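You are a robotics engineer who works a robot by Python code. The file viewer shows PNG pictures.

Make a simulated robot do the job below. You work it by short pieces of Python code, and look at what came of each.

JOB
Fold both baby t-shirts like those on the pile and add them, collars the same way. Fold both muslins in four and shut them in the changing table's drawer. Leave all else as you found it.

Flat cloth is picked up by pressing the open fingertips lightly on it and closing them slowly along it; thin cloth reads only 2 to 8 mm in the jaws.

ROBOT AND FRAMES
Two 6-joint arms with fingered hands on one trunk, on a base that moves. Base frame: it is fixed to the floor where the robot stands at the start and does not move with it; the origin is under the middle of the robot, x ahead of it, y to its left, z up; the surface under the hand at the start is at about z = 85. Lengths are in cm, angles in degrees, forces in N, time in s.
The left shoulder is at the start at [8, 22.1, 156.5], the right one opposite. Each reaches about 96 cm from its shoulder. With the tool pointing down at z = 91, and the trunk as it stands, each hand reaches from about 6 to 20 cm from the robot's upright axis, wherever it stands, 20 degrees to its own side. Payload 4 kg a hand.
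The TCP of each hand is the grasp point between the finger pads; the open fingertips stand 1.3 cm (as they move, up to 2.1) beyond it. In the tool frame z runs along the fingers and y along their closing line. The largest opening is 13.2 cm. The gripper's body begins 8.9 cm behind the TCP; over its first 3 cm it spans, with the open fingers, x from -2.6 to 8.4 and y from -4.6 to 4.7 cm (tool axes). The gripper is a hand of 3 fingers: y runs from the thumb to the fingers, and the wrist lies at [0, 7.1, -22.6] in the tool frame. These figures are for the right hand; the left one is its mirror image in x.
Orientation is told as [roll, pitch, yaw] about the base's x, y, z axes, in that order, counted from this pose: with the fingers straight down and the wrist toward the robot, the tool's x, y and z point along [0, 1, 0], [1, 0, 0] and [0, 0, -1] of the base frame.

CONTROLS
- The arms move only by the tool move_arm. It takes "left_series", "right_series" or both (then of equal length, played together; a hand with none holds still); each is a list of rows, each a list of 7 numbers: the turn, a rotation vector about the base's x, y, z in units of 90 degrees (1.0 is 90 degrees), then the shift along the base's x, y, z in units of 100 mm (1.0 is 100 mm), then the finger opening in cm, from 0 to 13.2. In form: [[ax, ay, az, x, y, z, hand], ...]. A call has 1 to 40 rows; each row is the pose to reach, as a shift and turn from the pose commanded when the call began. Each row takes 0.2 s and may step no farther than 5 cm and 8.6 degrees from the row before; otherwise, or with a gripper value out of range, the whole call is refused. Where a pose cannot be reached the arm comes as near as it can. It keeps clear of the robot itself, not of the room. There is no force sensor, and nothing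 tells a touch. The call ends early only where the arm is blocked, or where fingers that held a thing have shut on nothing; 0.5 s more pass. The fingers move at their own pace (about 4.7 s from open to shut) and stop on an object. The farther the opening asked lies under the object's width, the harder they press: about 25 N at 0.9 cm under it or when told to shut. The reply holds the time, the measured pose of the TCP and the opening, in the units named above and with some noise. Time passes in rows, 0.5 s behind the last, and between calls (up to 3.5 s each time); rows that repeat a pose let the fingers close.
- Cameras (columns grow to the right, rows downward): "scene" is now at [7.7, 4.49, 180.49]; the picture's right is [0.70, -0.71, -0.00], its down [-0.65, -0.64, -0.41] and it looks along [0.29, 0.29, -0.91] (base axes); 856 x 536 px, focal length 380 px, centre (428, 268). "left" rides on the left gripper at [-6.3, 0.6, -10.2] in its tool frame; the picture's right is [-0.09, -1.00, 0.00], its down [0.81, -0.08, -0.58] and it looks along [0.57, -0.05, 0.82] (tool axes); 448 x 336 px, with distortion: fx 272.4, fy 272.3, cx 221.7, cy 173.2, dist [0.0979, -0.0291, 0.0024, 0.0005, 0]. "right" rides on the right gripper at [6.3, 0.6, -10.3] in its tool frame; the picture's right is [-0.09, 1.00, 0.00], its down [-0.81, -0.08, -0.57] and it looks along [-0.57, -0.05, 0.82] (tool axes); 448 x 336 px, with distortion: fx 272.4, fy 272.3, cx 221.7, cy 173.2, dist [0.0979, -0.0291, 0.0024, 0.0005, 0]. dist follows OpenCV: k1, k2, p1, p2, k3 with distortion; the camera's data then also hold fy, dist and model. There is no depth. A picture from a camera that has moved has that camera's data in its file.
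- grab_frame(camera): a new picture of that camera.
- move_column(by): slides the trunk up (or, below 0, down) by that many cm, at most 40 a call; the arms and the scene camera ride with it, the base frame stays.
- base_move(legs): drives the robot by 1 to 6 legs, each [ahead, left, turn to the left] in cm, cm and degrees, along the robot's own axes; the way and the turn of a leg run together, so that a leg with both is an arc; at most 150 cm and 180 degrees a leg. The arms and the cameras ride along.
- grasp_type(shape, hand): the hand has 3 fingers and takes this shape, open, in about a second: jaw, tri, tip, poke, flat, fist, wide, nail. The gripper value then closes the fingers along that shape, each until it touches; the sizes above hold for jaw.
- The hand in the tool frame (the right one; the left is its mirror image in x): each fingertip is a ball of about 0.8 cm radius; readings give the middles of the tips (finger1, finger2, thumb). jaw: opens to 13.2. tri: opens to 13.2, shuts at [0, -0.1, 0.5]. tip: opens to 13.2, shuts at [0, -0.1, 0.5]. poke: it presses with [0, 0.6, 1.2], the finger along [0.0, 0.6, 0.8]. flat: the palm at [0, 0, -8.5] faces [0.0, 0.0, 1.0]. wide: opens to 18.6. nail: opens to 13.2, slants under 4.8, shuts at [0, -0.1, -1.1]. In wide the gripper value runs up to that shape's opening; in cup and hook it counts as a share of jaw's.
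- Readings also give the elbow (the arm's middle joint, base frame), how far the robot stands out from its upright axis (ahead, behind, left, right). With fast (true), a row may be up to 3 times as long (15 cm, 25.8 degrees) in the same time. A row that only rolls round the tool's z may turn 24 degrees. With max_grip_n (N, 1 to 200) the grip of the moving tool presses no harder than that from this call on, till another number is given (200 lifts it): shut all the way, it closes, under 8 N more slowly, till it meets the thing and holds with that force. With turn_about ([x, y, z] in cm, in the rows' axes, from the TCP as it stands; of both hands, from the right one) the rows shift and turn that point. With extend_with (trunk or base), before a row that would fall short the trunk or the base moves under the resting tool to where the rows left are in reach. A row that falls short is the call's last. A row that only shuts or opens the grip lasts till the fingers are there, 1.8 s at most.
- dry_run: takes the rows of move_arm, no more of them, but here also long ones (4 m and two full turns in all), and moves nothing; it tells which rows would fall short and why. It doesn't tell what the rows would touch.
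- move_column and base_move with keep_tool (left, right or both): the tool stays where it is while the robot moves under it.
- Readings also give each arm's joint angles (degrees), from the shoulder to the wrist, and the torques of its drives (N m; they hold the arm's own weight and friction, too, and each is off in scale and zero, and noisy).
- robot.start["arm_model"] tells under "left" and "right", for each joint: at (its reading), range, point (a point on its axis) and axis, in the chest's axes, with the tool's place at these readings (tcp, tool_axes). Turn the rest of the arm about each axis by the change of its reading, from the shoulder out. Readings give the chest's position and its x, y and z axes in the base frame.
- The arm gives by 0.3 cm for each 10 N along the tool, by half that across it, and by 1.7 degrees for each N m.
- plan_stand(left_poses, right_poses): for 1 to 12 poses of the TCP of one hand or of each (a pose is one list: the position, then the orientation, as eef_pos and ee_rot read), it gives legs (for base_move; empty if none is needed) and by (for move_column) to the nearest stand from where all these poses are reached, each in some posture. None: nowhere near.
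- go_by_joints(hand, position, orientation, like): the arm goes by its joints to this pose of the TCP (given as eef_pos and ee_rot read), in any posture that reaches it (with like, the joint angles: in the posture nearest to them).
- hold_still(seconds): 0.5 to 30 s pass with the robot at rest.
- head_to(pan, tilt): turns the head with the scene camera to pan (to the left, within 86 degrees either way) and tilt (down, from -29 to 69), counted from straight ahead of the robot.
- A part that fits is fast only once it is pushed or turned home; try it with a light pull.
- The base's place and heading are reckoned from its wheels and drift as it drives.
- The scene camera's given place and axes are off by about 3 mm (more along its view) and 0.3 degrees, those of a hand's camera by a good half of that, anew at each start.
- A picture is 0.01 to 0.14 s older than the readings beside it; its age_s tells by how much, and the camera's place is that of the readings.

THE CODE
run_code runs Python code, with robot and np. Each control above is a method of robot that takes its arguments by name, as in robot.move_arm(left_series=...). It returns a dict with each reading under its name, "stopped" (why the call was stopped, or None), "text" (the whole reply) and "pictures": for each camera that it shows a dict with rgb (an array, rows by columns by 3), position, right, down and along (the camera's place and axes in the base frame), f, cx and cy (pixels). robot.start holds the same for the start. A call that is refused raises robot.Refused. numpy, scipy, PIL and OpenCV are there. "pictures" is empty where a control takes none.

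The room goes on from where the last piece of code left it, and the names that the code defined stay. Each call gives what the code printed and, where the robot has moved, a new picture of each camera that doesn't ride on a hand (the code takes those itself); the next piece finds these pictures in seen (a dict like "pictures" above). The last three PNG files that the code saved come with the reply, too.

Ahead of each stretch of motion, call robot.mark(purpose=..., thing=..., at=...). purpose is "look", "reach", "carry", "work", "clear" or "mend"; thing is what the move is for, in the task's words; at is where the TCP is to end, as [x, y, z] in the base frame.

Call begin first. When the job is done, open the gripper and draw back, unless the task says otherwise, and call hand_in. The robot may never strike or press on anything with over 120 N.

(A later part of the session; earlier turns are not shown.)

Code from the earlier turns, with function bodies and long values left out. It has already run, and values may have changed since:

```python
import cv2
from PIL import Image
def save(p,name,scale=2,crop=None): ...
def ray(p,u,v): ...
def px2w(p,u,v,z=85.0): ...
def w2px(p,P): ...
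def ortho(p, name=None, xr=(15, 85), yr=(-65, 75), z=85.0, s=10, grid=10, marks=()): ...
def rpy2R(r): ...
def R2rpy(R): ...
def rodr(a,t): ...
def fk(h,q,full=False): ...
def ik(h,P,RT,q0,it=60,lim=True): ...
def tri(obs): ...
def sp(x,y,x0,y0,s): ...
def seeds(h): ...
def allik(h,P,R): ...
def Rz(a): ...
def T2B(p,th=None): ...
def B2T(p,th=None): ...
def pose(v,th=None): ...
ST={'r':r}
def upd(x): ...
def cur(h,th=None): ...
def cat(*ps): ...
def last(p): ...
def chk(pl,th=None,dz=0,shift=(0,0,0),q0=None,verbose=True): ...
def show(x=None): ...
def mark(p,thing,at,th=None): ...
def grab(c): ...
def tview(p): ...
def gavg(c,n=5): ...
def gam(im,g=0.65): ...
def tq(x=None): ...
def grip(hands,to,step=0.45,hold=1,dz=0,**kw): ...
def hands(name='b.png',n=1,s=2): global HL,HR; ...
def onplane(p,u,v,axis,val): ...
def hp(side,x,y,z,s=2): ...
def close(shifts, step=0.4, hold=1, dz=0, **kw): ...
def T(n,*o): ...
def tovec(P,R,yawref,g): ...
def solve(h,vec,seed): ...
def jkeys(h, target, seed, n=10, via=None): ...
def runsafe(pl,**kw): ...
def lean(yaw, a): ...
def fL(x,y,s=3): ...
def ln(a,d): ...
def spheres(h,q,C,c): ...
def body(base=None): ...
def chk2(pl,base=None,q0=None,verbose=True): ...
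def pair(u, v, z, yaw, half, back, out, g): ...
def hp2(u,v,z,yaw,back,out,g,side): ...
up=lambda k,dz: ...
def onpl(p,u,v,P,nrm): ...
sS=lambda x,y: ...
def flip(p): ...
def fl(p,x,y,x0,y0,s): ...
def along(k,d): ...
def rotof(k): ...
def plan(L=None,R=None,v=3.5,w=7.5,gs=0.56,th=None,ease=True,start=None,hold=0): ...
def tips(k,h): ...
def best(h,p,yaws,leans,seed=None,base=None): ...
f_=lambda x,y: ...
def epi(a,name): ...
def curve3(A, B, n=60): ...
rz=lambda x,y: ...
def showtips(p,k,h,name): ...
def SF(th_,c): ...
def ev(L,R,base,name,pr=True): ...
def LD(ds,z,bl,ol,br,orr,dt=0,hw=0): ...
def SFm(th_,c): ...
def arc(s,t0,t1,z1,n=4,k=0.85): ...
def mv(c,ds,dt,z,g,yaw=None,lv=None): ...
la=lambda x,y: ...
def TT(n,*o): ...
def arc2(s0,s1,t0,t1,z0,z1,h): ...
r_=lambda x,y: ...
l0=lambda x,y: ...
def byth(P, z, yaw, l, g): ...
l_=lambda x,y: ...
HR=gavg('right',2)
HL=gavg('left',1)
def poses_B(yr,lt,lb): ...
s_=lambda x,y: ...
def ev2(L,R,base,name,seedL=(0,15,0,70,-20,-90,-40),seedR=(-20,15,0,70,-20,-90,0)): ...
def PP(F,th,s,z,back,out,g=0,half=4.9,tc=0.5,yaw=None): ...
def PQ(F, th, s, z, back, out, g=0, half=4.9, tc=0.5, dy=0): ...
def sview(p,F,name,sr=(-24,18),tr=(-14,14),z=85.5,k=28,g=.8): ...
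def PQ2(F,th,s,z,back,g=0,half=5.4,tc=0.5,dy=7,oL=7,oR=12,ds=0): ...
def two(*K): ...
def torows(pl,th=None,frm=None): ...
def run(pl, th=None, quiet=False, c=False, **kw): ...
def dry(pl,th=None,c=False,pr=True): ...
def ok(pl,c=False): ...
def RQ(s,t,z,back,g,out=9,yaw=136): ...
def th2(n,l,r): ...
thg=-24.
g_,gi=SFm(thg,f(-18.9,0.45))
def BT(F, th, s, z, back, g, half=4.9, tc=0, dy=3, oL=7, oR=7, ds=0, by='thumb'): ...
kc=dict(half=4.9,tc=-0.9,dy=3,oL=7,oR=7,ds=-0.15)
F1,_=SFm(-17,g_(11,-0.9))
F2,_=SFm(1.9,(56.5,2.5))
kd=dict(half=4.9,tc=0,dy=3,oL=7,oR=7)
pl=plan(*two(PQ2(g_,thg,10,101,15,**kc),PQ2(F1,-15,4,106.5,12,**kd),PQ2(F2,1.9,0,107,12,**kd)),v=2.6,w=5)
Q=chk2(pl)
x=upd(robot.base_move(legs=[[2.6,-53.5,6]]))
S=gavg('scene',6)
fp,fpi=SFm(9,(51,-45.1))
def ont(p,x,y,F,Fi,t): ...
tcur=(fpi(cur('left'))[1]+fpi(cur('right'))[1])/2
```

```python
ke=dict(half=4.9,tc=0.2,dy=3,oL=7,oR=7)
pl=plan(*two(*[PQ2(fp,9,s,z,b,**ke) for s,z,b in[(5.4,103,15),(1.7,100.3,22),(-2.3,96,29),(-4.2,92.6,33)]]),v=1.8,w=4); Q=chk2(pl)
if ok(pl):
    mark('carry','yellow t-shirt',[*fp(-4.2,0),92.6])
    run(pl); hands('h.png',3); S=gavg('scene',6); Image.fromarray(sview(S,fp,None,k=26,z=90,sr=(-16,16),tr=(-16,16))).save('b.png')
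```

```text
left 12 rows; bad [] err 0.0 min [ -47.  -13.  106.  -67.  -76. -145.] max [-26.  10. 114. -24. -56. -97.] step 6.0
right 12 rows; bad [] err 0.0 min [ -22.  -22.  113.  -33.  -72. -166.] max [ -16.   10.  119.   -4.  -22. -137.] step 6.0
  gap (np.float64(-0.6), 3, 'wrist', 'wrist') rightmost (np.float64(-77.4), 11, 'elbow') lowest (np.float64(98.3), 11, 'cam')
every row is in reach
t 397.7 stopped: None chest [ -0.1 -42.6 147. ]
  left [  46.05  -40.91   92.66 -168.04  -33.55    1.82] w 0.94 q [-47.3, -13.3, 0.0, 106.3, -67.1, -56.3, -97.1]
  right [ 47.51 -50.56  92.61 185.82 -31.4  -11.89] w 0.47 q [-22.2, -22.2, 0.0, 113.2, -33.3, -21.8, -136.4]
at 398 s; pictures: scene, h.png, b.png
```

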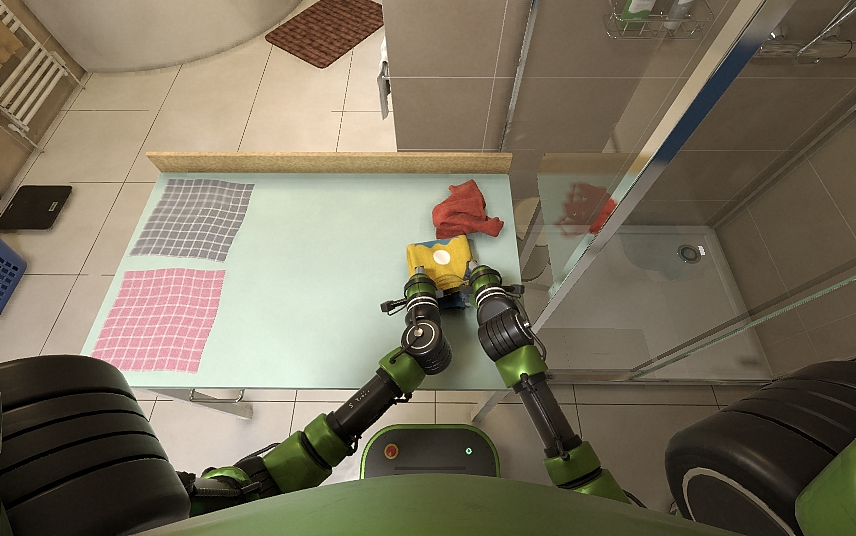

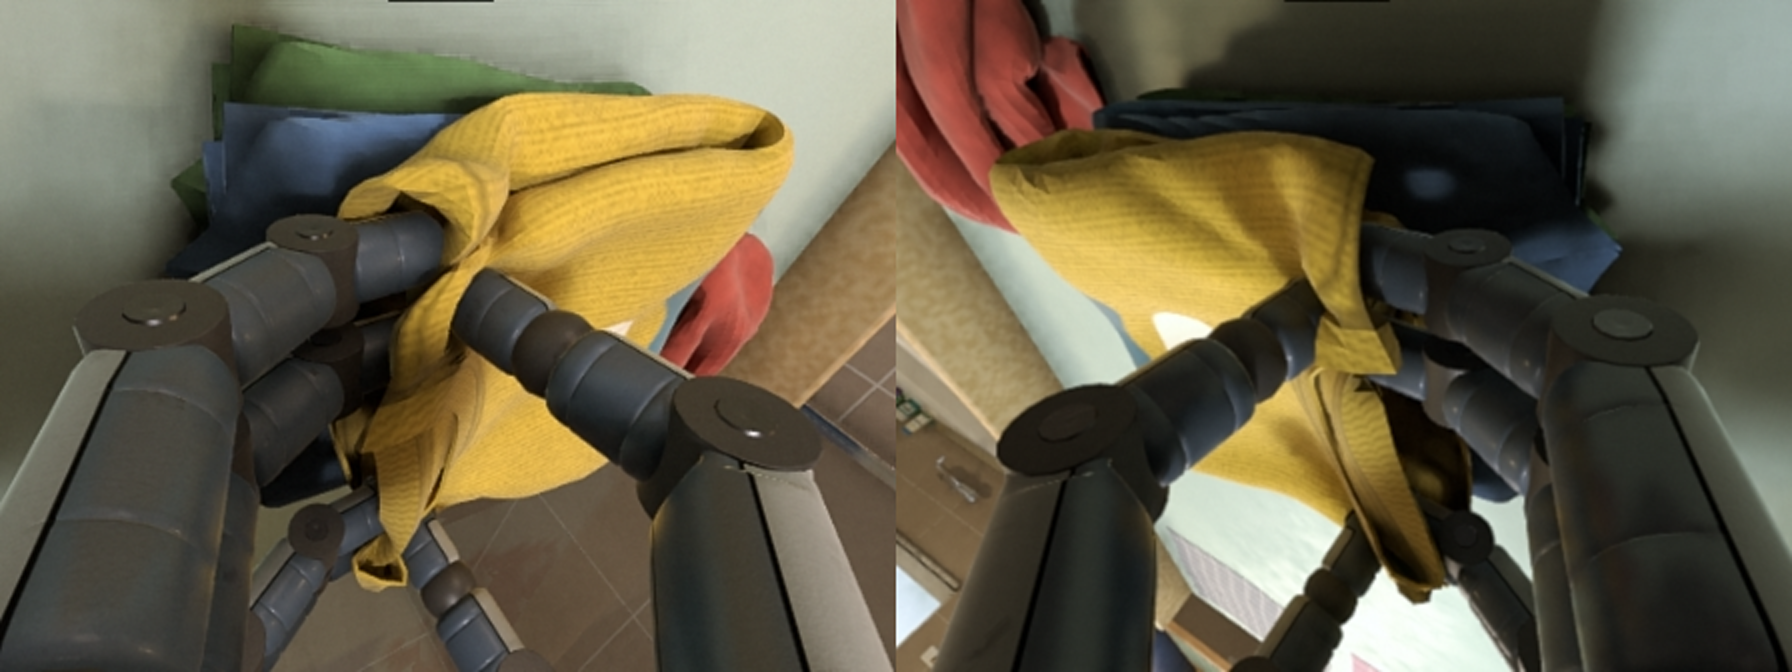

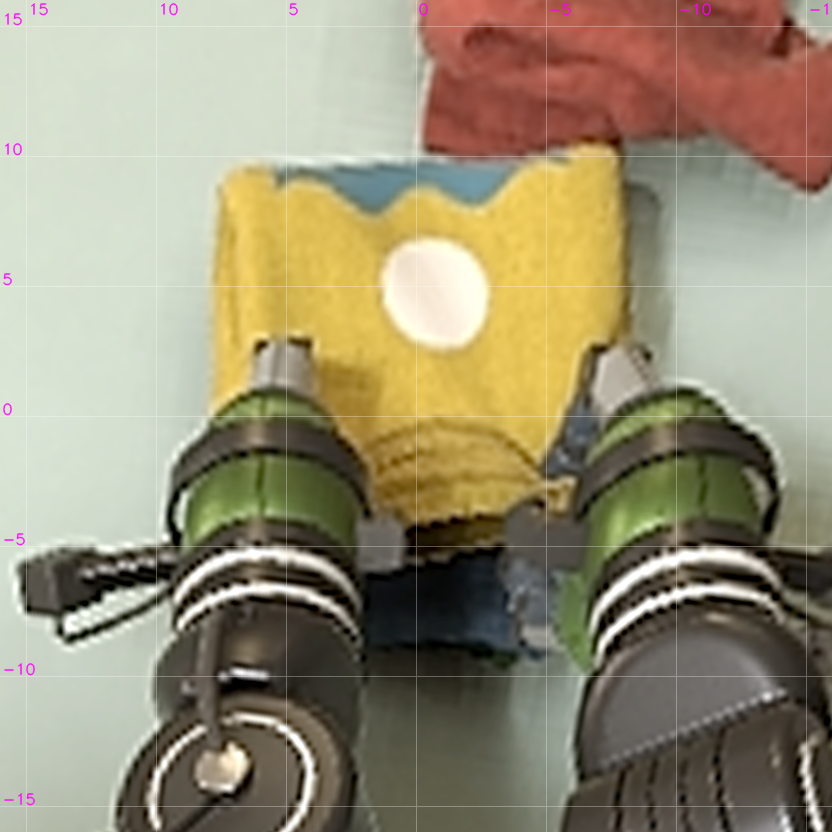

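```python
ke=dict(half=4.9,tc=0.0,dy=3,oL=7,oR=7)
k=PQ2(fp,9,-5.6,91.7,33,0,**ke); tt=tips(k[0][:6]+[0.5],'left'); s0,z0=fpi(tt[2])[0],tt[2][2]; print(tt,s0,z0)
p1=plan(*two(k),v=1.2)
p2=plan(*two(BT(fp,9,s0-0.4,z0+1.0,31,2.2,**ke),BT(fp,9,s0-1.5,z0+1.3,25,3.4,**ke),BT(fp,9,s0-5.5,z0+1.0,20,3.6,**ke)),start=last(p1),v=1.2,gs=0.5,w=4,ease=False)
pl=cat(p1,p2); chk2(pl); print([(fpi(tips(k,'left')[0])[0],tips(k,'left')[0,2]) for k in pl['left']])
if ok(pl):
    mark('carry','yellow t-shirt',[*fp(-5.6,0),91.7])
    run(pl); hands('h.png',3); S=gavg('scene',6); Image.fromarray(sview(S,fp,None,k=26,z=90.5,sr=(-16,16),tr=(-16,16))).save('b.png')
```

```text
[[ 44.3 -42.5  90.9]
 [ 43.9 -40.2  90.5]
 [ 45.8 -40.9  91.9]] -4.5 91.9
left 13 rows; bad [] err 0.0 min [ -55.  -17.  105.  -69.  -69. -105.] max [-48. -14. 115. -53. -56. -94.] step 4.0
right 13 rows; bad [] err 0.0 min [ -25.  -29.  112.  -38.  -37. -148.] max [ -23.  -23.  123.  -20.  -20. -132.] step 5.0
  gap (np.float64(0.2), 9, 'wrist', 'wrist') rightmost (np.float64(-80.0), 12, 'elbow') lowest (np.float64(97.4), 1, 'cam')
[(np.float64(-5.3), np.float64(91.5)), (np.float64(-6.0), np.float64(91.0)), (np.float64(-6.2), np.float64(91.0)), (np.float64(-6.6), np.float64(91.0)), (np.float64(-7.1), np.float64(91.0)), (np.float64(-7.8), np.float64(91.0)), (np.float64(-8.4), np.float64(91.0)), (np.float64(-9.1), np.float64(91.1)), (np.float64(-10.1), np.float64(91.2)), (np.float64(-11.3), np.float64(91.2)), (np.float64(-12.5), np.float64(91.2)), (np.float64(-13.8), np.float64(91.2)), (np.float64(-14.9), np.float64(91.2))]
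every row is in reach
t 401.5 stopped: None chest [ -0.2 -42.6 147. ]
  left [  37.72  -42.39   92.37 -167.85  -20.83    3.77] w 3.46 q [-55.4, -16.9, 0.0, 114.9, -53.8, -69.5, -103.6]
  right [ 39.38 -51.73  92.3  185.94 -19.1  -10.37] w 3.46 q [-24.9, -29.5, 0.0, 123.1, -20.8, -35.5, -146.6]
at 401 s; pictures: scene, h.png, b.png
```

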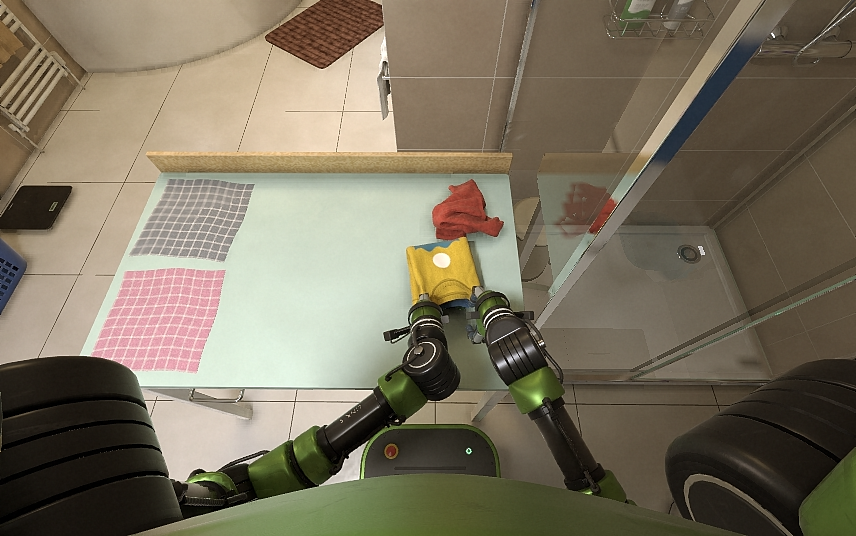

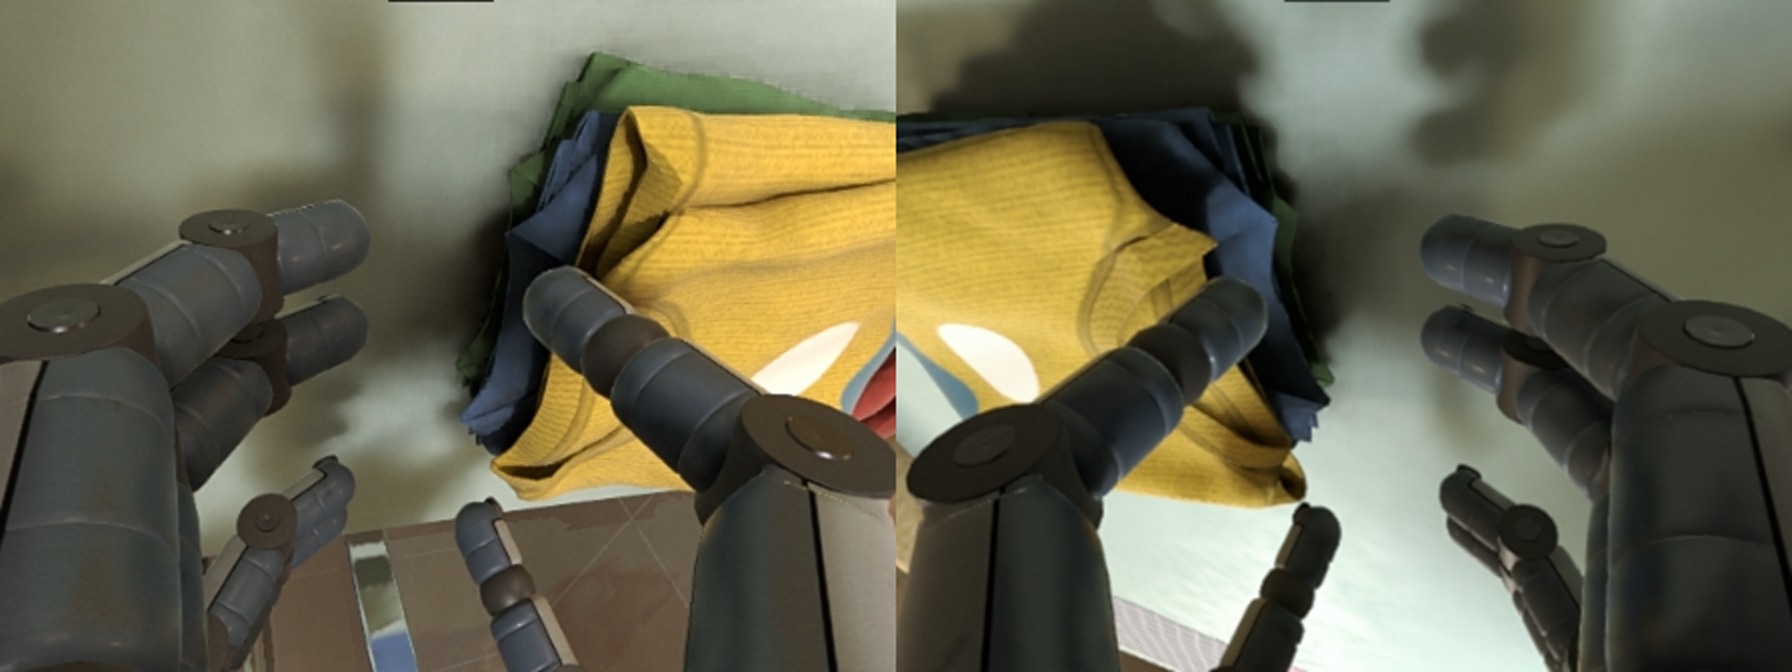

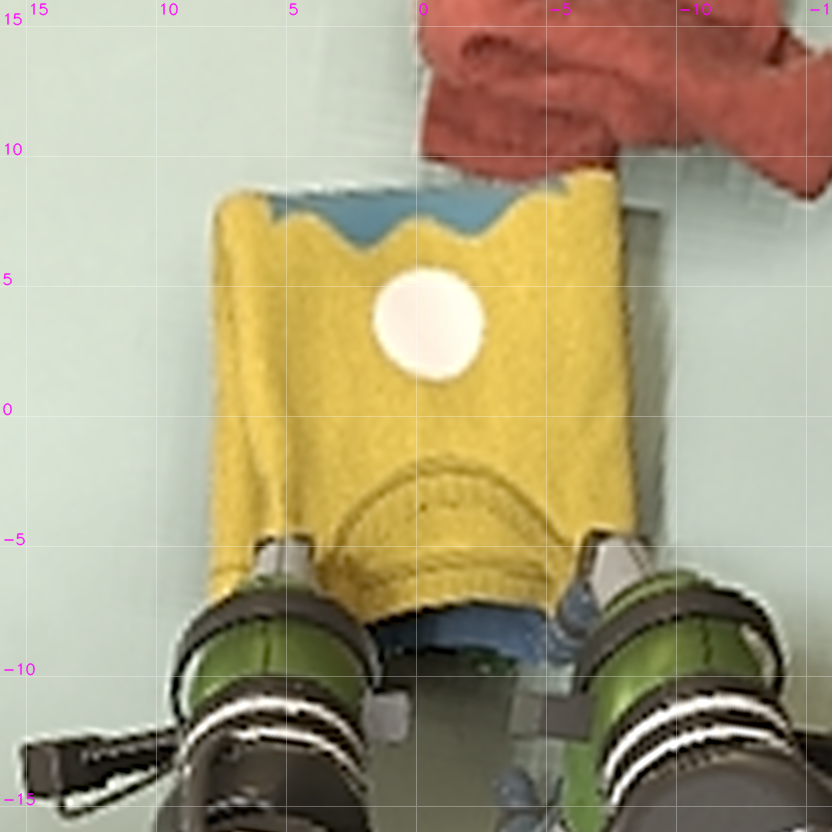

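```python
S=gavg('scene',16); SR0=S; save(gam(S['rgb'],.8),'a.png',12,crop=(420,168,515,250)); ortho(S,'o.png',xr=(56,90),yr=(-68,-36),z=86,s=30,grid=5)
```

```text
at 401 s; pictures: a.png, o.png
```

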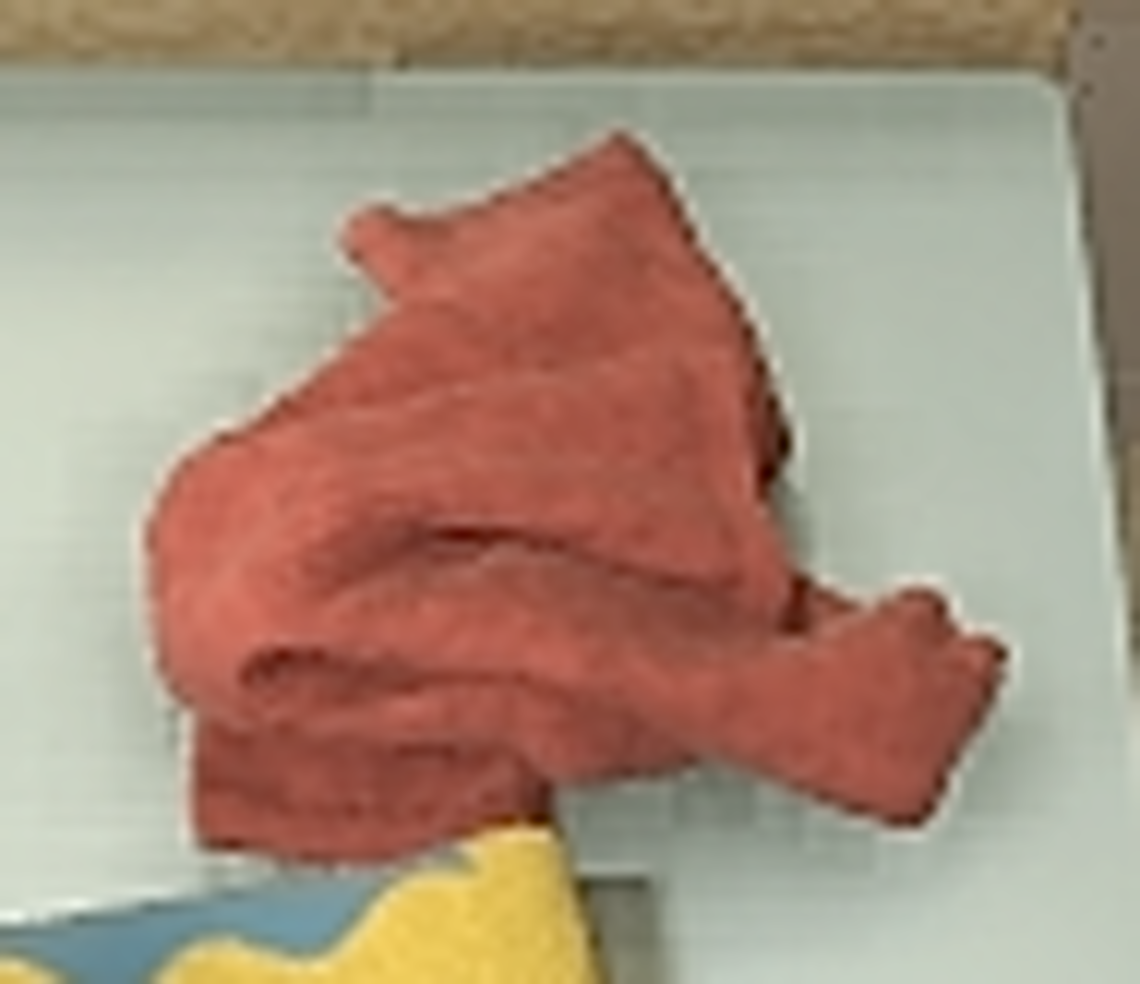

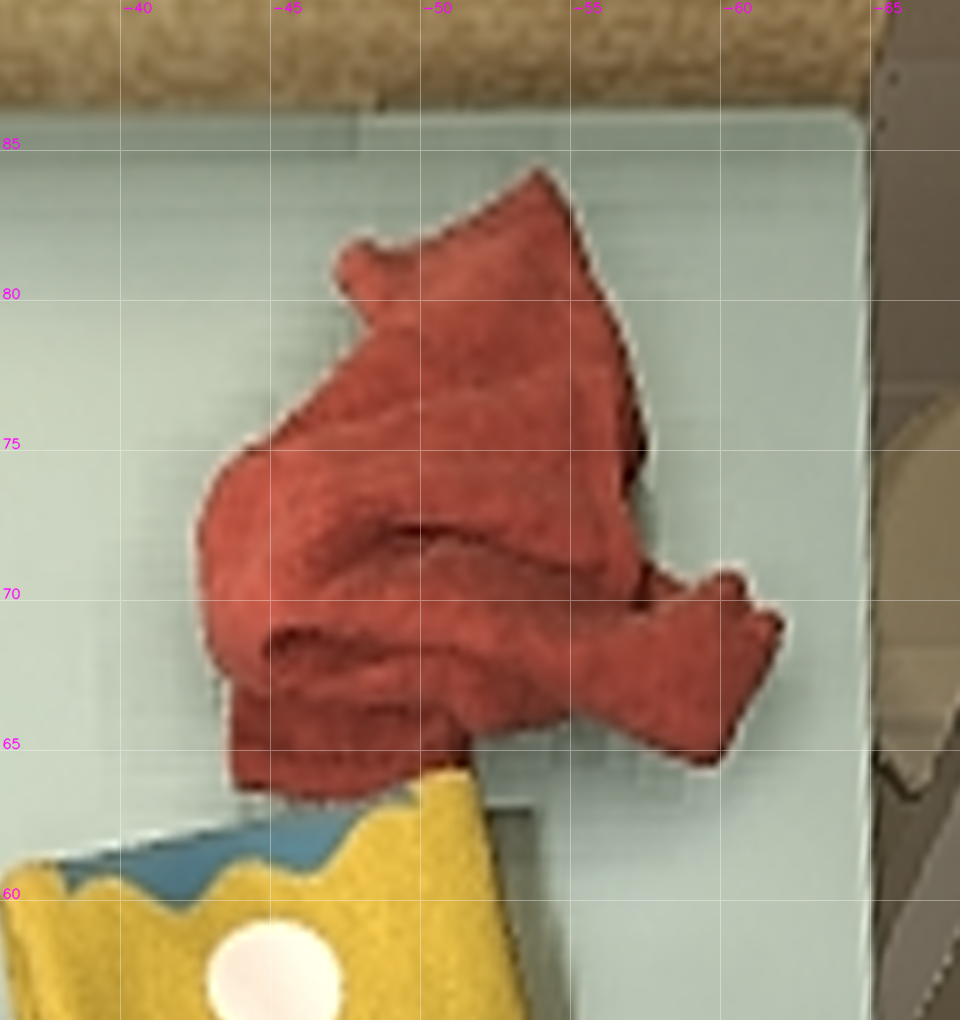

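```python
L=[[40,-40,99,-160,-16,6,4],[52,-34,104,-135,-10,8,5],[66,-33,103,-100,-8,6,6]]
R=[[41,-51,99,180,-16,-6,4],[53,-50,103,165,-10,-2,5],[67,-48,102,150,-8,0,6]]
pl=plan(L,R,v=3.6); Q=chk2(pl)
C,c=body()
for i in (0,len(pl['right'])//2,-1):
    B,rb,nb=spheres('right',Q['right'][i],C,c); m=B[:,0]+rb>42; print((B[m,1]-rb[m]).min().round(1))
if ok(pl):
    mark('reach','red t-shirt',[67,-48,102])
    run(pl); hands('h.png',8); save(gam(HR['rgb'],.7),'b.png',3)
```

```text
left 13 rows; bad [] err 0.0 min [ -53.  -17.   77.  -51. -103. -121.] max [-18.  33. 126. -33. -70. -91.] step 8.0
right 13 rows; bad [] err 0.0 min [ -29.  -28.   83.  -34.  -80. -146.] max [ -21.   27.  131.  -22.  -41. -129.] step 10.0
  gap (np.float64(-5.1), 12, 'wrist', 'wrist') rightmost (np.float64(-80.0), 0, 'elbow') lowest (np.float64(100.9), 0, 'palm')
-53.5
-58.8
-57.3
right hand would fall short: row 13 (row 13: the arm would meet the other arm; short by 0.6 cm and 1.0 degrees; another posture of the arm reaches the last pose; with extend_with the robot looks for a place from which the rows are in reach)
at 401 s; pictures: scene
```

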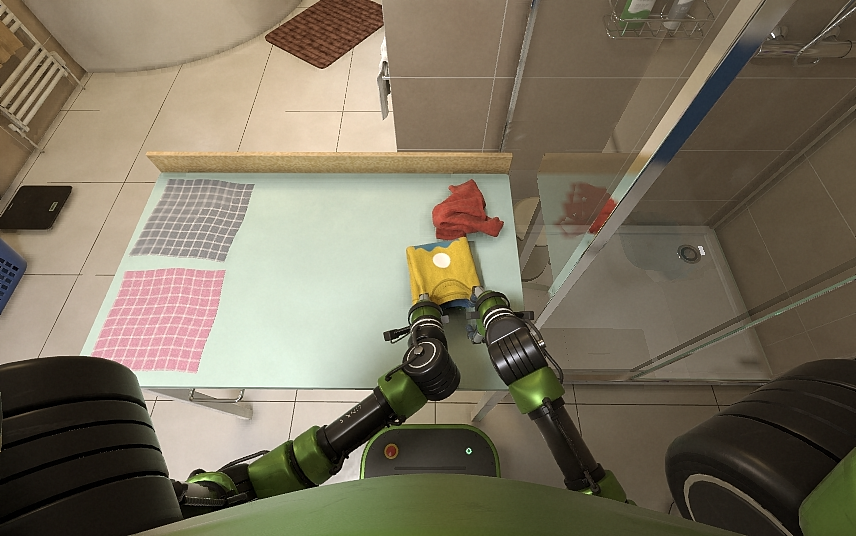

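```python
L=[[40,-39,98,-168,-16,6,4],[52,-31,102,-168,-10,8,5],[66,-27,101,-170,-6,8,6.5]]
R=[[41,-51.5,98,178,-16,-6,4.5],[53,-52,103,140,-10,-6,7],[67,-52,103,100,-6,-6,10]]
pl=plan(L,R,v=3.6); Q=chk2(pl)
for i in (0,len(pl['right'])//2,-1):
    B,rb,nb=spheres('right',Q['right'][i],C,c); m=B[:,0]+rb>42; print((B[m,1]-rb[m]).min().round(1))
if ok(pl):
    mark('reach','red t-shirt',[67,-52,103])
    run(pl); hands('h.png',8); save(gam(HR['rgb'],.7),'b.png',3)
```

```text
left 15 rows; bad [] err 0.0 min [ -52.  -17.   92.  -50.  -72. -161.] max [  -6.   20.  127.   -4.  -67. -108.] step 9.0
right 15 rows; bad [] err 0.0 min [ -28.  -28.   74.  -37. -104. -145.] max [-16.  35. 130. -22. -41. -91.] step 10.0
  gap (np.float64(0.4), 0, 'wrist', 'wrist') rightmost (np.float64(-79.9), 0, 'elbow') lowest (np.float64(100.7), 0, 'palm')
-53.6
-60.2
-58.8
every row is in reach
t 404.9 stopped: None chest [  0.2 -42.5 147. ]
  left [  66.07  -26.95  101.   -170.27   -6.17    8.05] w 6.41 q [-6.4, 19.7, 0.0, 93.3, -4.6, -67.6, -161.5]
  right [ 66.99 -51.98 103.   100.11  -5.72  -6.01] w 10.04 q [-16.4, 34.1, 0.0, 75.8, -37.0, -104.8, -91.8]
at 405 s; pictures: scene, h.png, b.png
```

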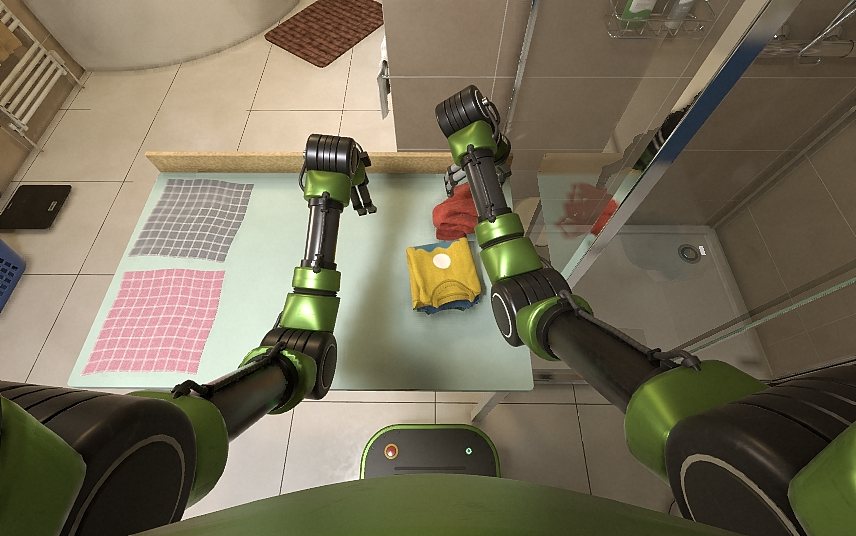

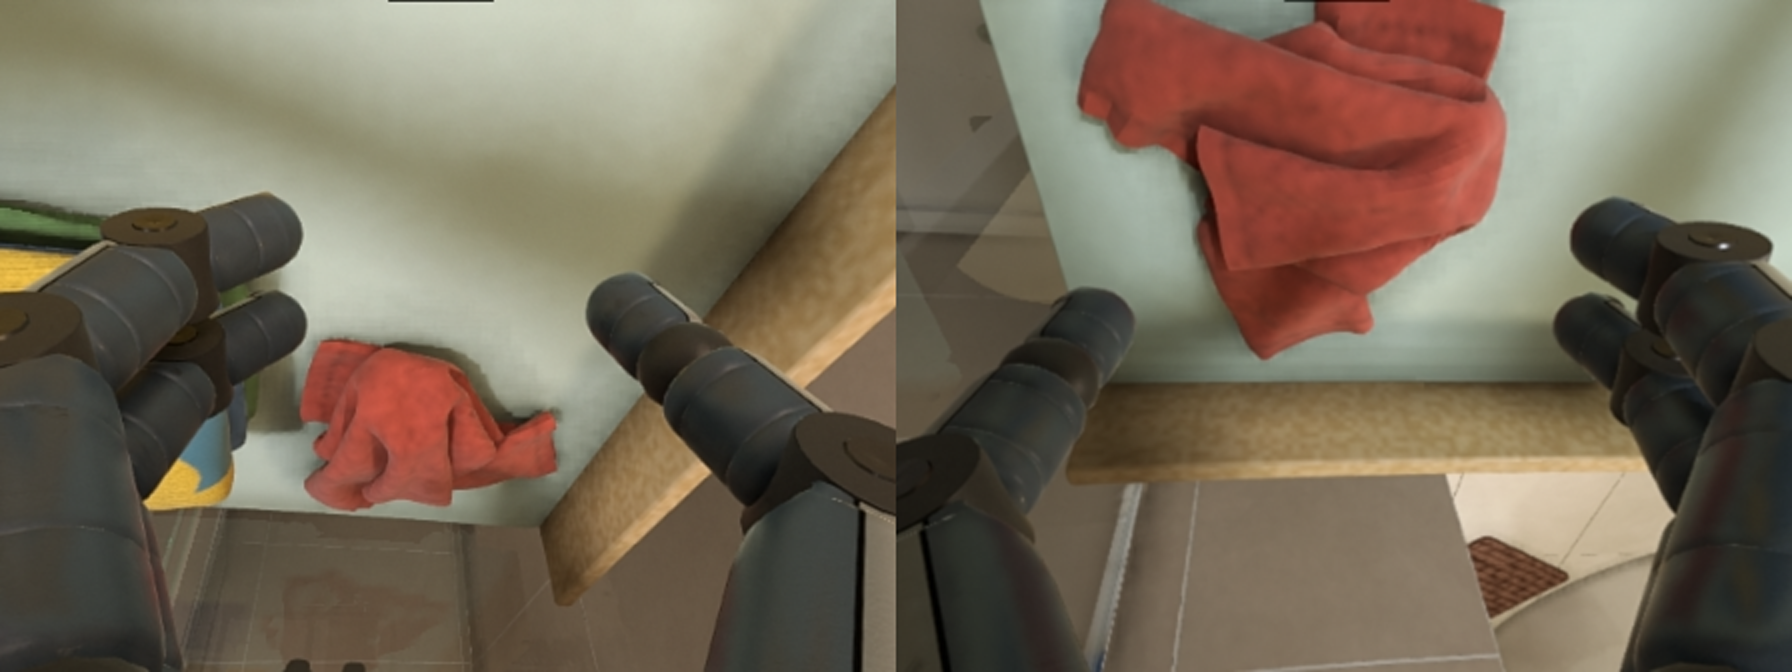

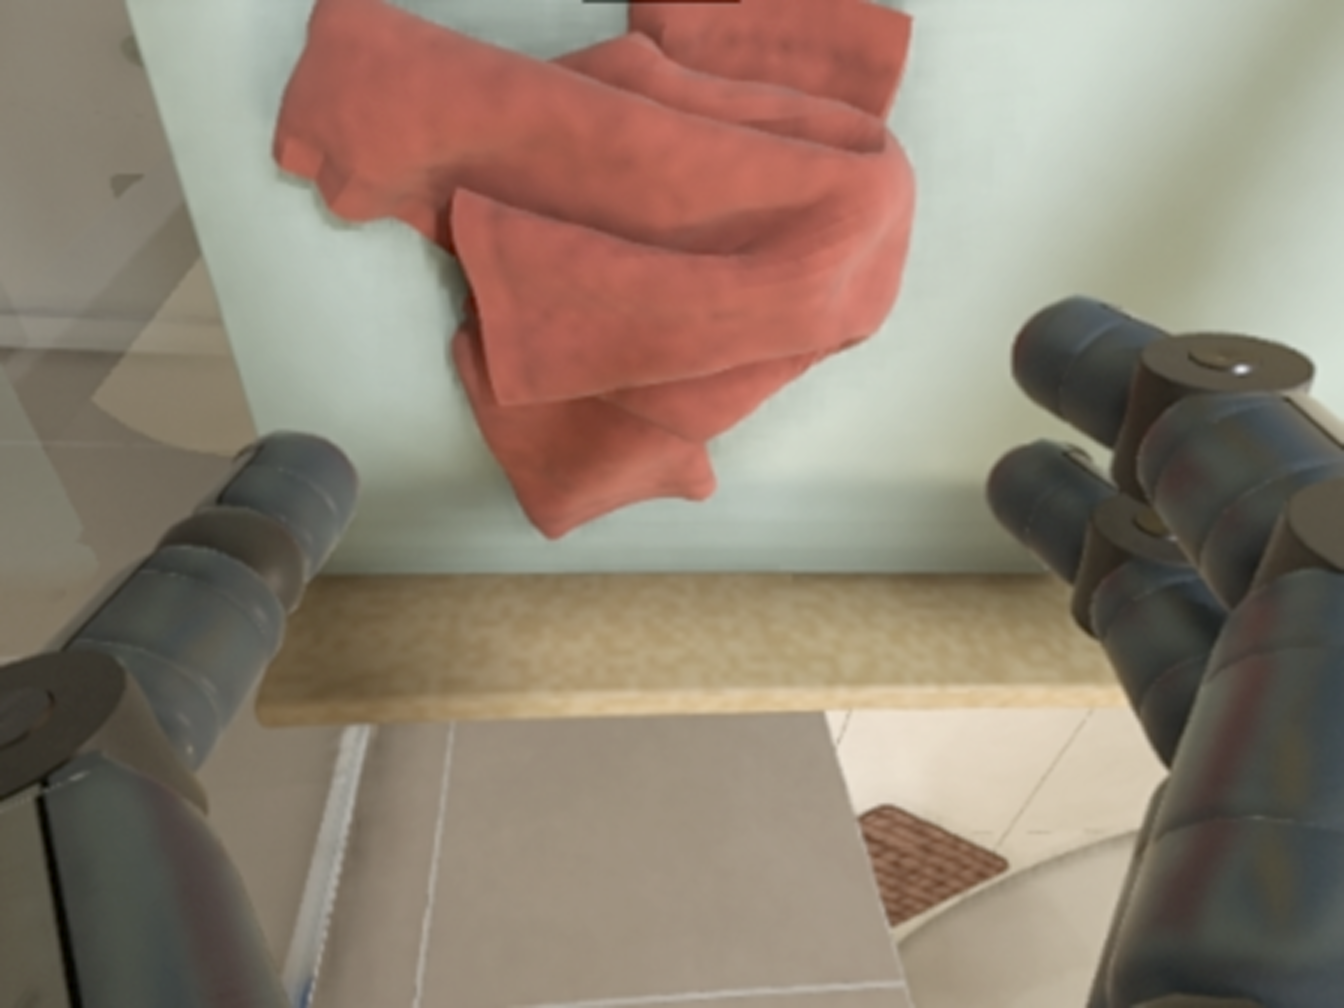

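```python
hands('h.png',30)
def enh(p,crop,name,s=5,clip=3.0,flipit=False,ch=0):
    im=p['rgb'][::-1,::-1] if flipit else p['rgb']; x0,y0,x1,y1=crop; im=cv2.resize(np.ascontiguousarray(im[y0:y1,x0:x1]),None,fx=s,fy=s,interpolation=cv2.INTER_CUBIC)
    g=im[...,0].astype(np.float32)*.6+im[...,1]*.4; g=g+2.0*(g-cv2.GaussianBlur(g,(0,0),s*2.5))
    m=(im[...,0].astype(int)-im[...,1]>25); lo,hi=np.percentile(g[m],[.5,99.8]); g=np.clip((g-lo)/(hi-lo),0,1)**.9
    o=np.where(m[...,None],(g[...,None]*[255,235,225]),im*.6).astype(np.uint8)
    Image.fromarray(o).save(name)
enh(HR,(80,0,320,190),'a.png',6); enh(HL,(140,160,290,265),'b.png',9)
HL0,HR0=HL,HR
```

```text
at 405 s; pictures: h.png, a.png, b.png
```

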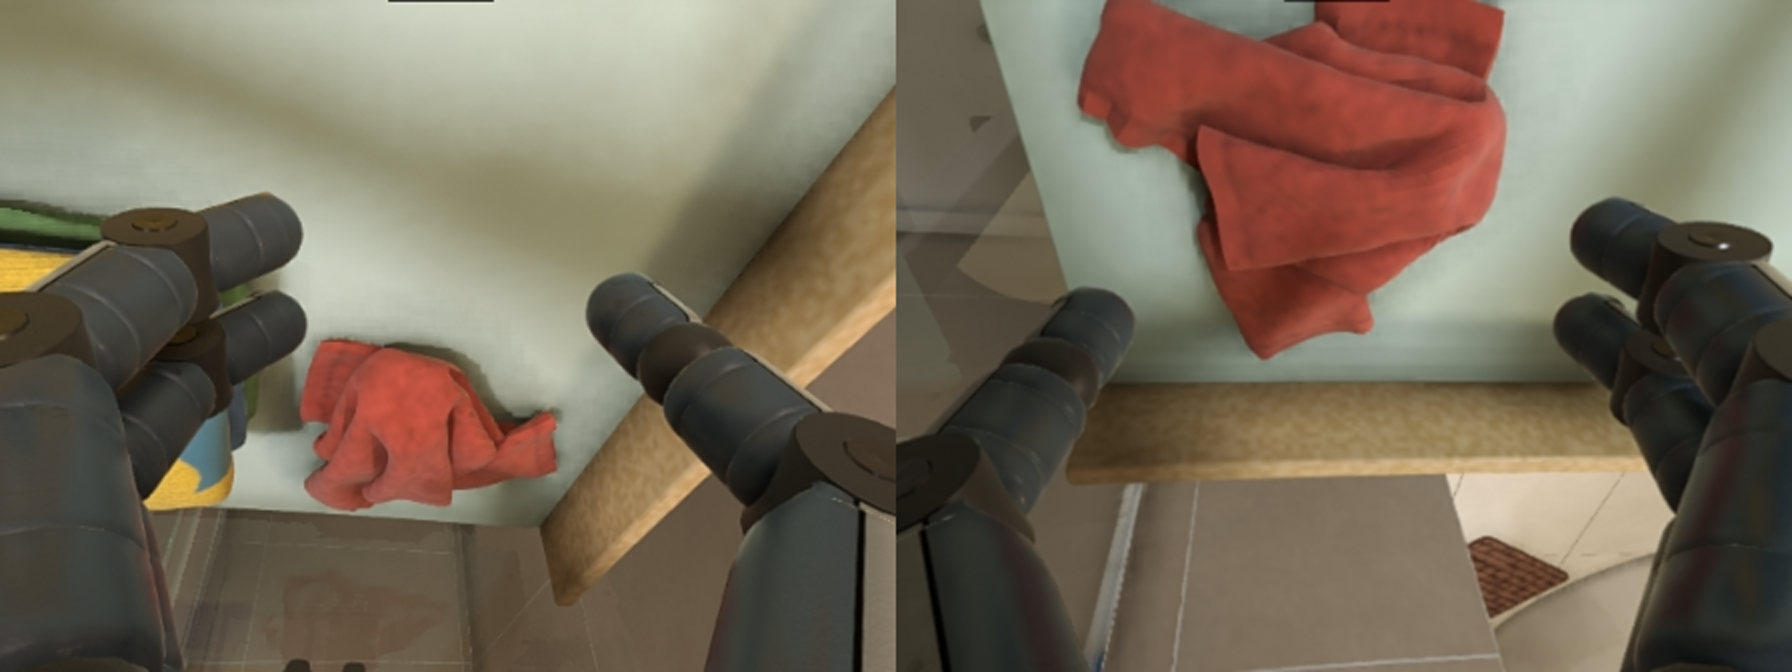

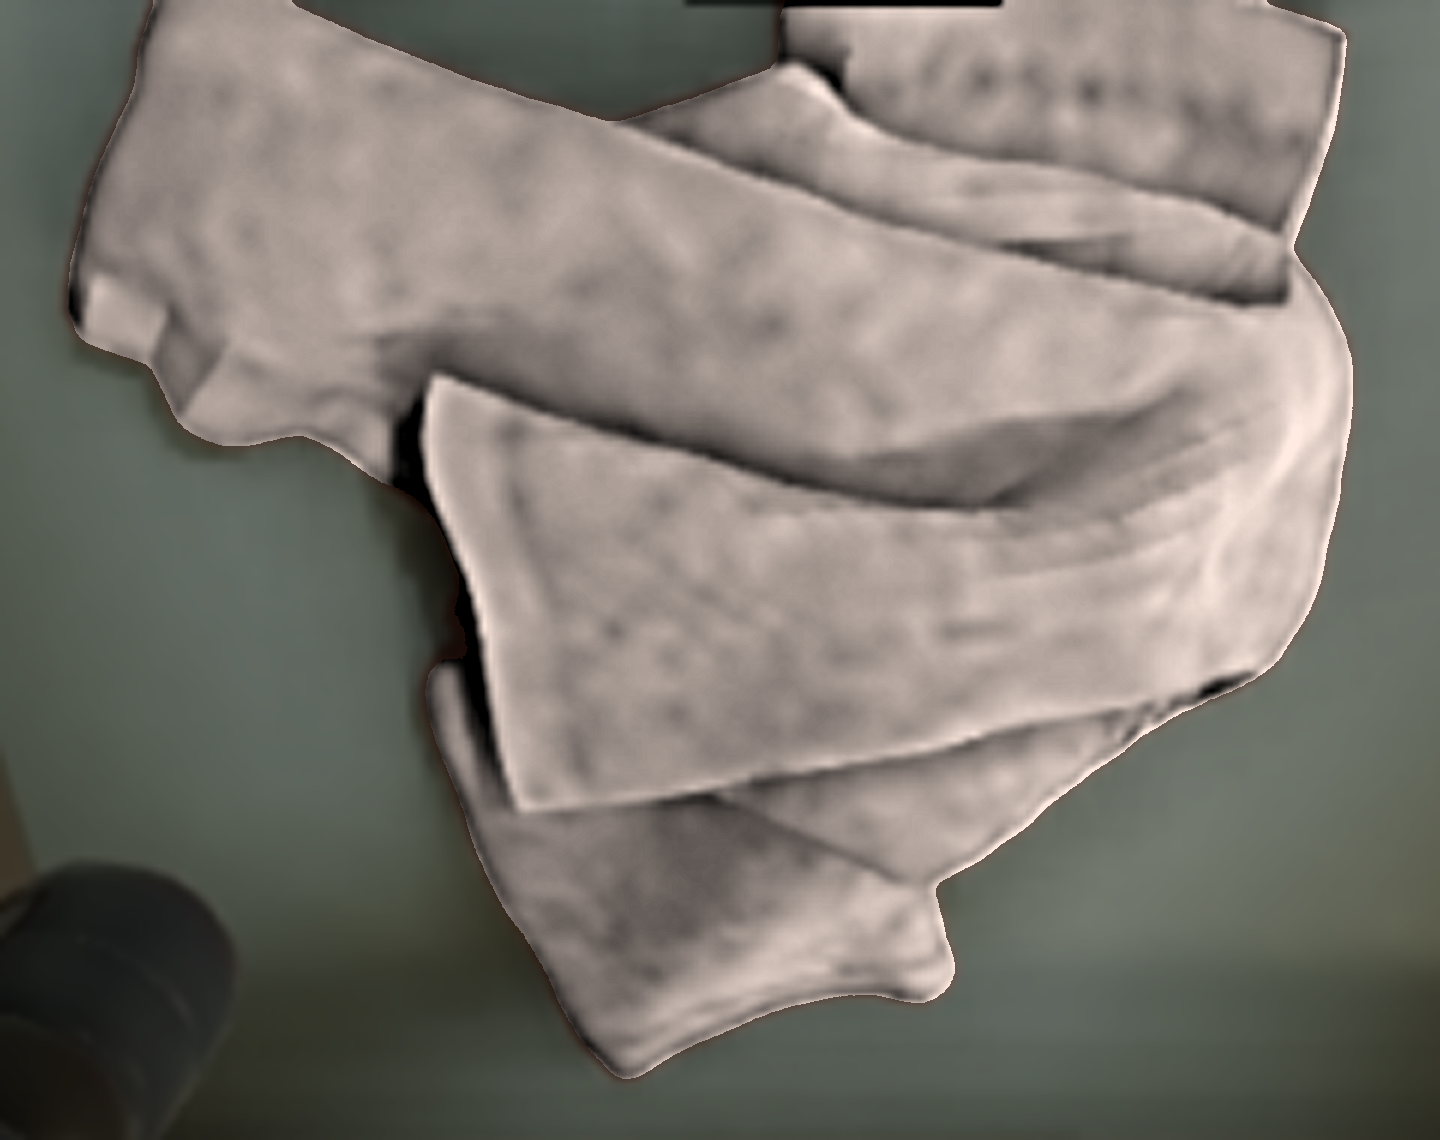

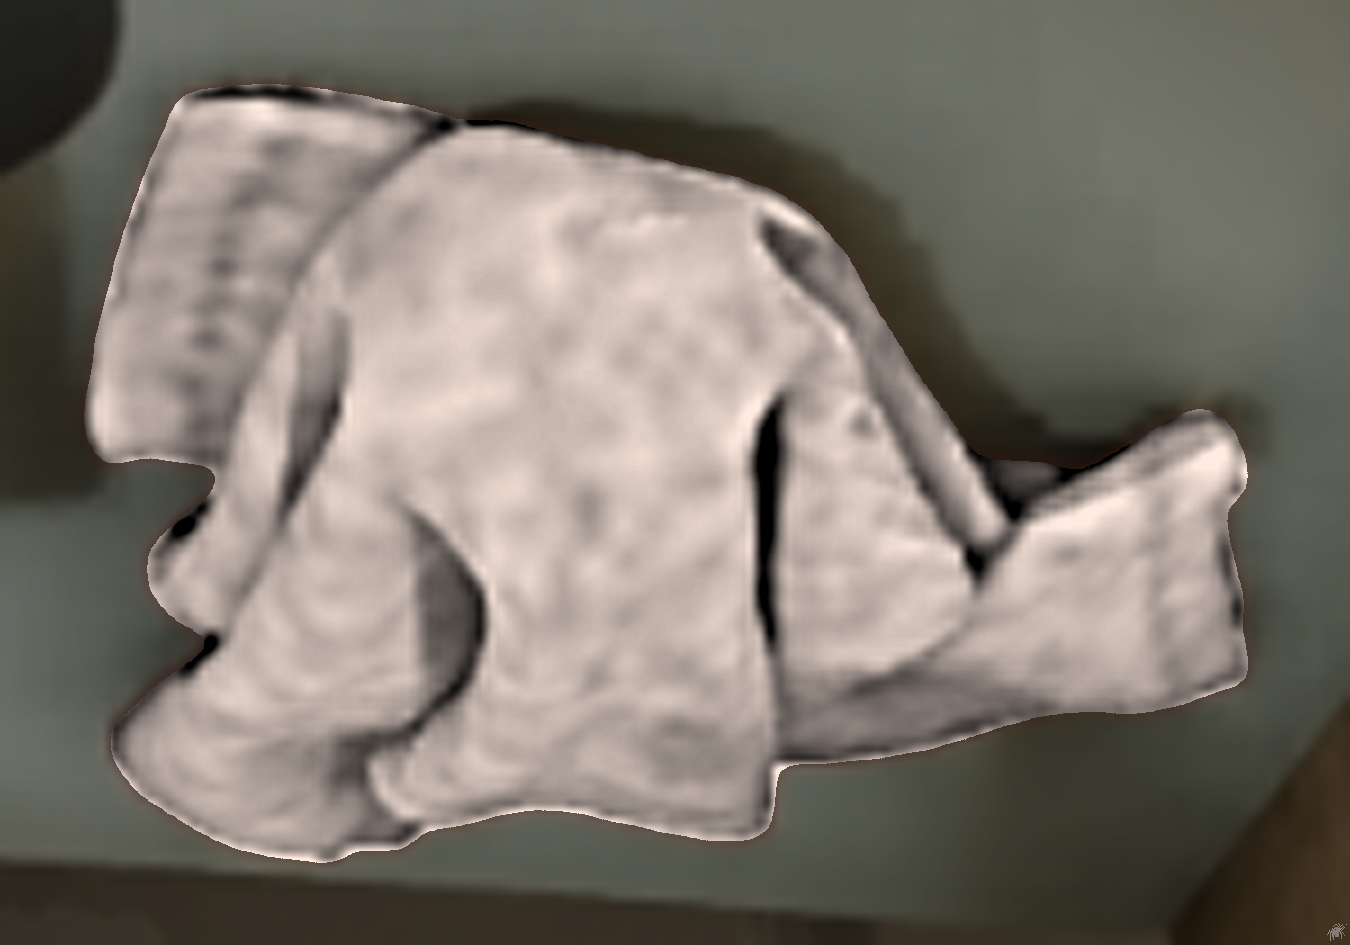

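```python
r_=lambda x,y:(HR0,*sp(x,y,80,0,6)); l_=lambda x,y:(HL0,*sp(x,y,140,160,9)); s_=lambda x,y:(SR0,*sp(x,y,420,168,12))
T('A near',r_(433,373),l_(372,765)); T('A far',r_(520,812),l_(770,832))
T('far R',r_(628,1076),l_(1246,678),s_(622,133)); T('far L',r_(945,985),l_(1225,420),s_(355,225))
T('near L',r_(1346,35),l_(180,98),s_(200,845)); T('mid',r_(795,65),l_(150,570))
T('right far',r_(72,315),l_(325,860),s_(1003,655))
for n,(a,z) in dict(Astitch=((515,430),90),Aedge=((428,420),90),nstitch=((1240,110),85.5),nedge=((1270,8),85.5)).items(): print(n,px2w(*r_(*a),z).round(1))
for n,(a,z) in dict(nedge=((130,230),85.5),nst=((228,250),85.5),nR=((95,450),85.5),fedge=((1240,600),86),fst=((1155,600),86)).items(): print(n,px2w(*l_(*a),z).round(1))
```

```text
A near [ 68.6 -56.5  87.5] [array([-0. , -0.3]), array([0.1, 0.1])]
A far [ 75.3 -55.6  88.7] [array([-0. , -0.2]), array([0.1, 0.1])]
far R [ 84.1 -53.9  85.9] [array([-0.8,  1.1]), array([0.5, 0.5]), array([-0.4,  0.9])]
far L [ 81.1 -47.3  85.9] [array([-1.1, -1. ]), array([2. , 2.1]), array([-0.7,  1. ])]
near L [ 63.9 -43.6  85.6] [array([-1.1, -1.5]), array([1.3, 1.5]), array([-0.9,  0.4])]
mid [ 64.4 -51.5  87.5] [array([ 0.1, -0.6]), array([0.3, 0.1])]
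right far [ 68.6 -61.8  86.4] [array([-2. ,  0.2]), array([0.5, 0.4]), array([-0.7,  0.5])]
Astitch [ 68.4 -55.2  90. ]
Aedge [ 68.4 -56.3  90. ]
nstitch [ 65.  -44.8  85.5]
nedge [ 63.7 -44.7  85.5]
nedge [ 63.3 -46.3  85.5]
nst [ 64.7 -46.4  85.5]
nR [ 63.3 -51.4  85.5]
fedge [ 82.8 -51.4  86. ]
fst [ 81.3 -51.7  86. ]
at 405 s; pictures: none, as the robot has not moved
```

```python
def HP(P,yaw,lt,lx,g):
    # lt: wrist leans toward the thumb; lx: wrist leans to the left of the thumb->fingers line
    return [P[0],P[1],P[2],yaw,*(np.array(lean(yaw,lt))+ln(lx,yaw+90)),g]
def BY(P,yaw,lt,lx,g,by='thumb'):
    k=HP(P,yaw,lt,lx,g); _,R=pose(k); t=B2T(R@np.array([0,-(g/2+.85),.4] if by=='thumb' else [0,g/2+.8,.5])); return [P[0]-t[0],P[1]-t[1],P[2]-t[2]]+k[3:]
gR=BY((73.7,-57.3,88.0),98,14,11,3.6); print(np.round(gR,1),tips(gR,'right'))
for dz in(-4,-6,-8): ev2([cur('left')],[gR],(0,0,0,dz),str(dz),ST['r']['left_joint angles'],ST['r']['right_joint angles'])
```

```text
[ 73.2 -54.9  89.   98.   -8.9 -15.4   3.6] [[ 71.7 -52.4  88.9]
 [ 74.1 -52.1  89.4]
 [ 73.7 -57.3  88. ]]
-4 errL [0.0] errR [0.0]
    gap [(16.6, 'box', 'wri')]
    j6 [-73.] [-80.] j7 [-162.] [-81.]
-6 errL [0.0] errR [0.0]
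    gap [(16.6, 'box', 'wri')]
    j6 [-76.] [-83.] j7 [-162.] [-83.]
-8 errL [0.0] errR [0.0]
    gap [(16.6, 'box', 'wri')]
    j6 [-79.] [-87.] j7 [-163.] [-85.]
at 405 s; pictures: none, as the robot has not moved
```

```python
Q=ev2([cur('left')],[gR],(0,0,0,0),'0',ST['r']['left_joint angles'],ST['r']['right_joint angles']); print(Q['right'].round())
mark('reach','red t-shirt',gR)
if Q['right'][0,3]<24:
    x=upd(robot.move_column(by=-4)); show(x)
pre=up(gR,4.5); pre[1]-=0.5; pre[0]-=0.7
pl=plan(R=[pre],v=2.5); Q=chk2(pl)
C,c=body(); B,rb,nb=spheres('right',Q['right'][-1],C,c); m=B[:,0]+rb>42; print((B[m,1]-rb[m]).min().round(1))
if ok(pl):
    run(pl); hands('h.png',16); enh(HR,(60,0,330,230),'a.png',5); enh(HL,(130,150,300,290),'b.png',8); showtips(HR,gR,'right','c.png')
```

```text
0 errL [0.0] errR [0.0]
    gap [(16.6, 'box', 'wri')]
    j6 [-67.] [-72.] j7 [-162.] [-77.]
[[ -9.  44.   0.  35. -28. -72. -77.]]
right 13 rows; bad [] err 0.0 min [ -16.   35.   52.  -36. -104.  -91.] max [ -9.  39.  74. -27. -82. -83.] step 3.0
  gap (np.float64(9.0), 0, 'wrist', 'wrist') rightmost (np.float64(-70.6), 0, 'upper') lowest (np.float64(100.7), 12, 'palm')
-63.1
every row is in reach
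t 408.7 stopped: None chest [  0.2 -42.6 147. ]
  left [  66.07  -26.98  100.98 -170.27   -6.15    7.95] w 6.41 q [-6.4, 19.6, 0.0, 93.3, -4.7, -67.5, -161.5]
  right [ 72.52 -55.42  93.55  98.1   -8.85 -15.69] w 3.6 q [-8.5, 37.9, 0.0, 53.8, -26.2, -82.7, -83.6]
at 409 s; pictures: scene, a.png, b.png, c.png
```

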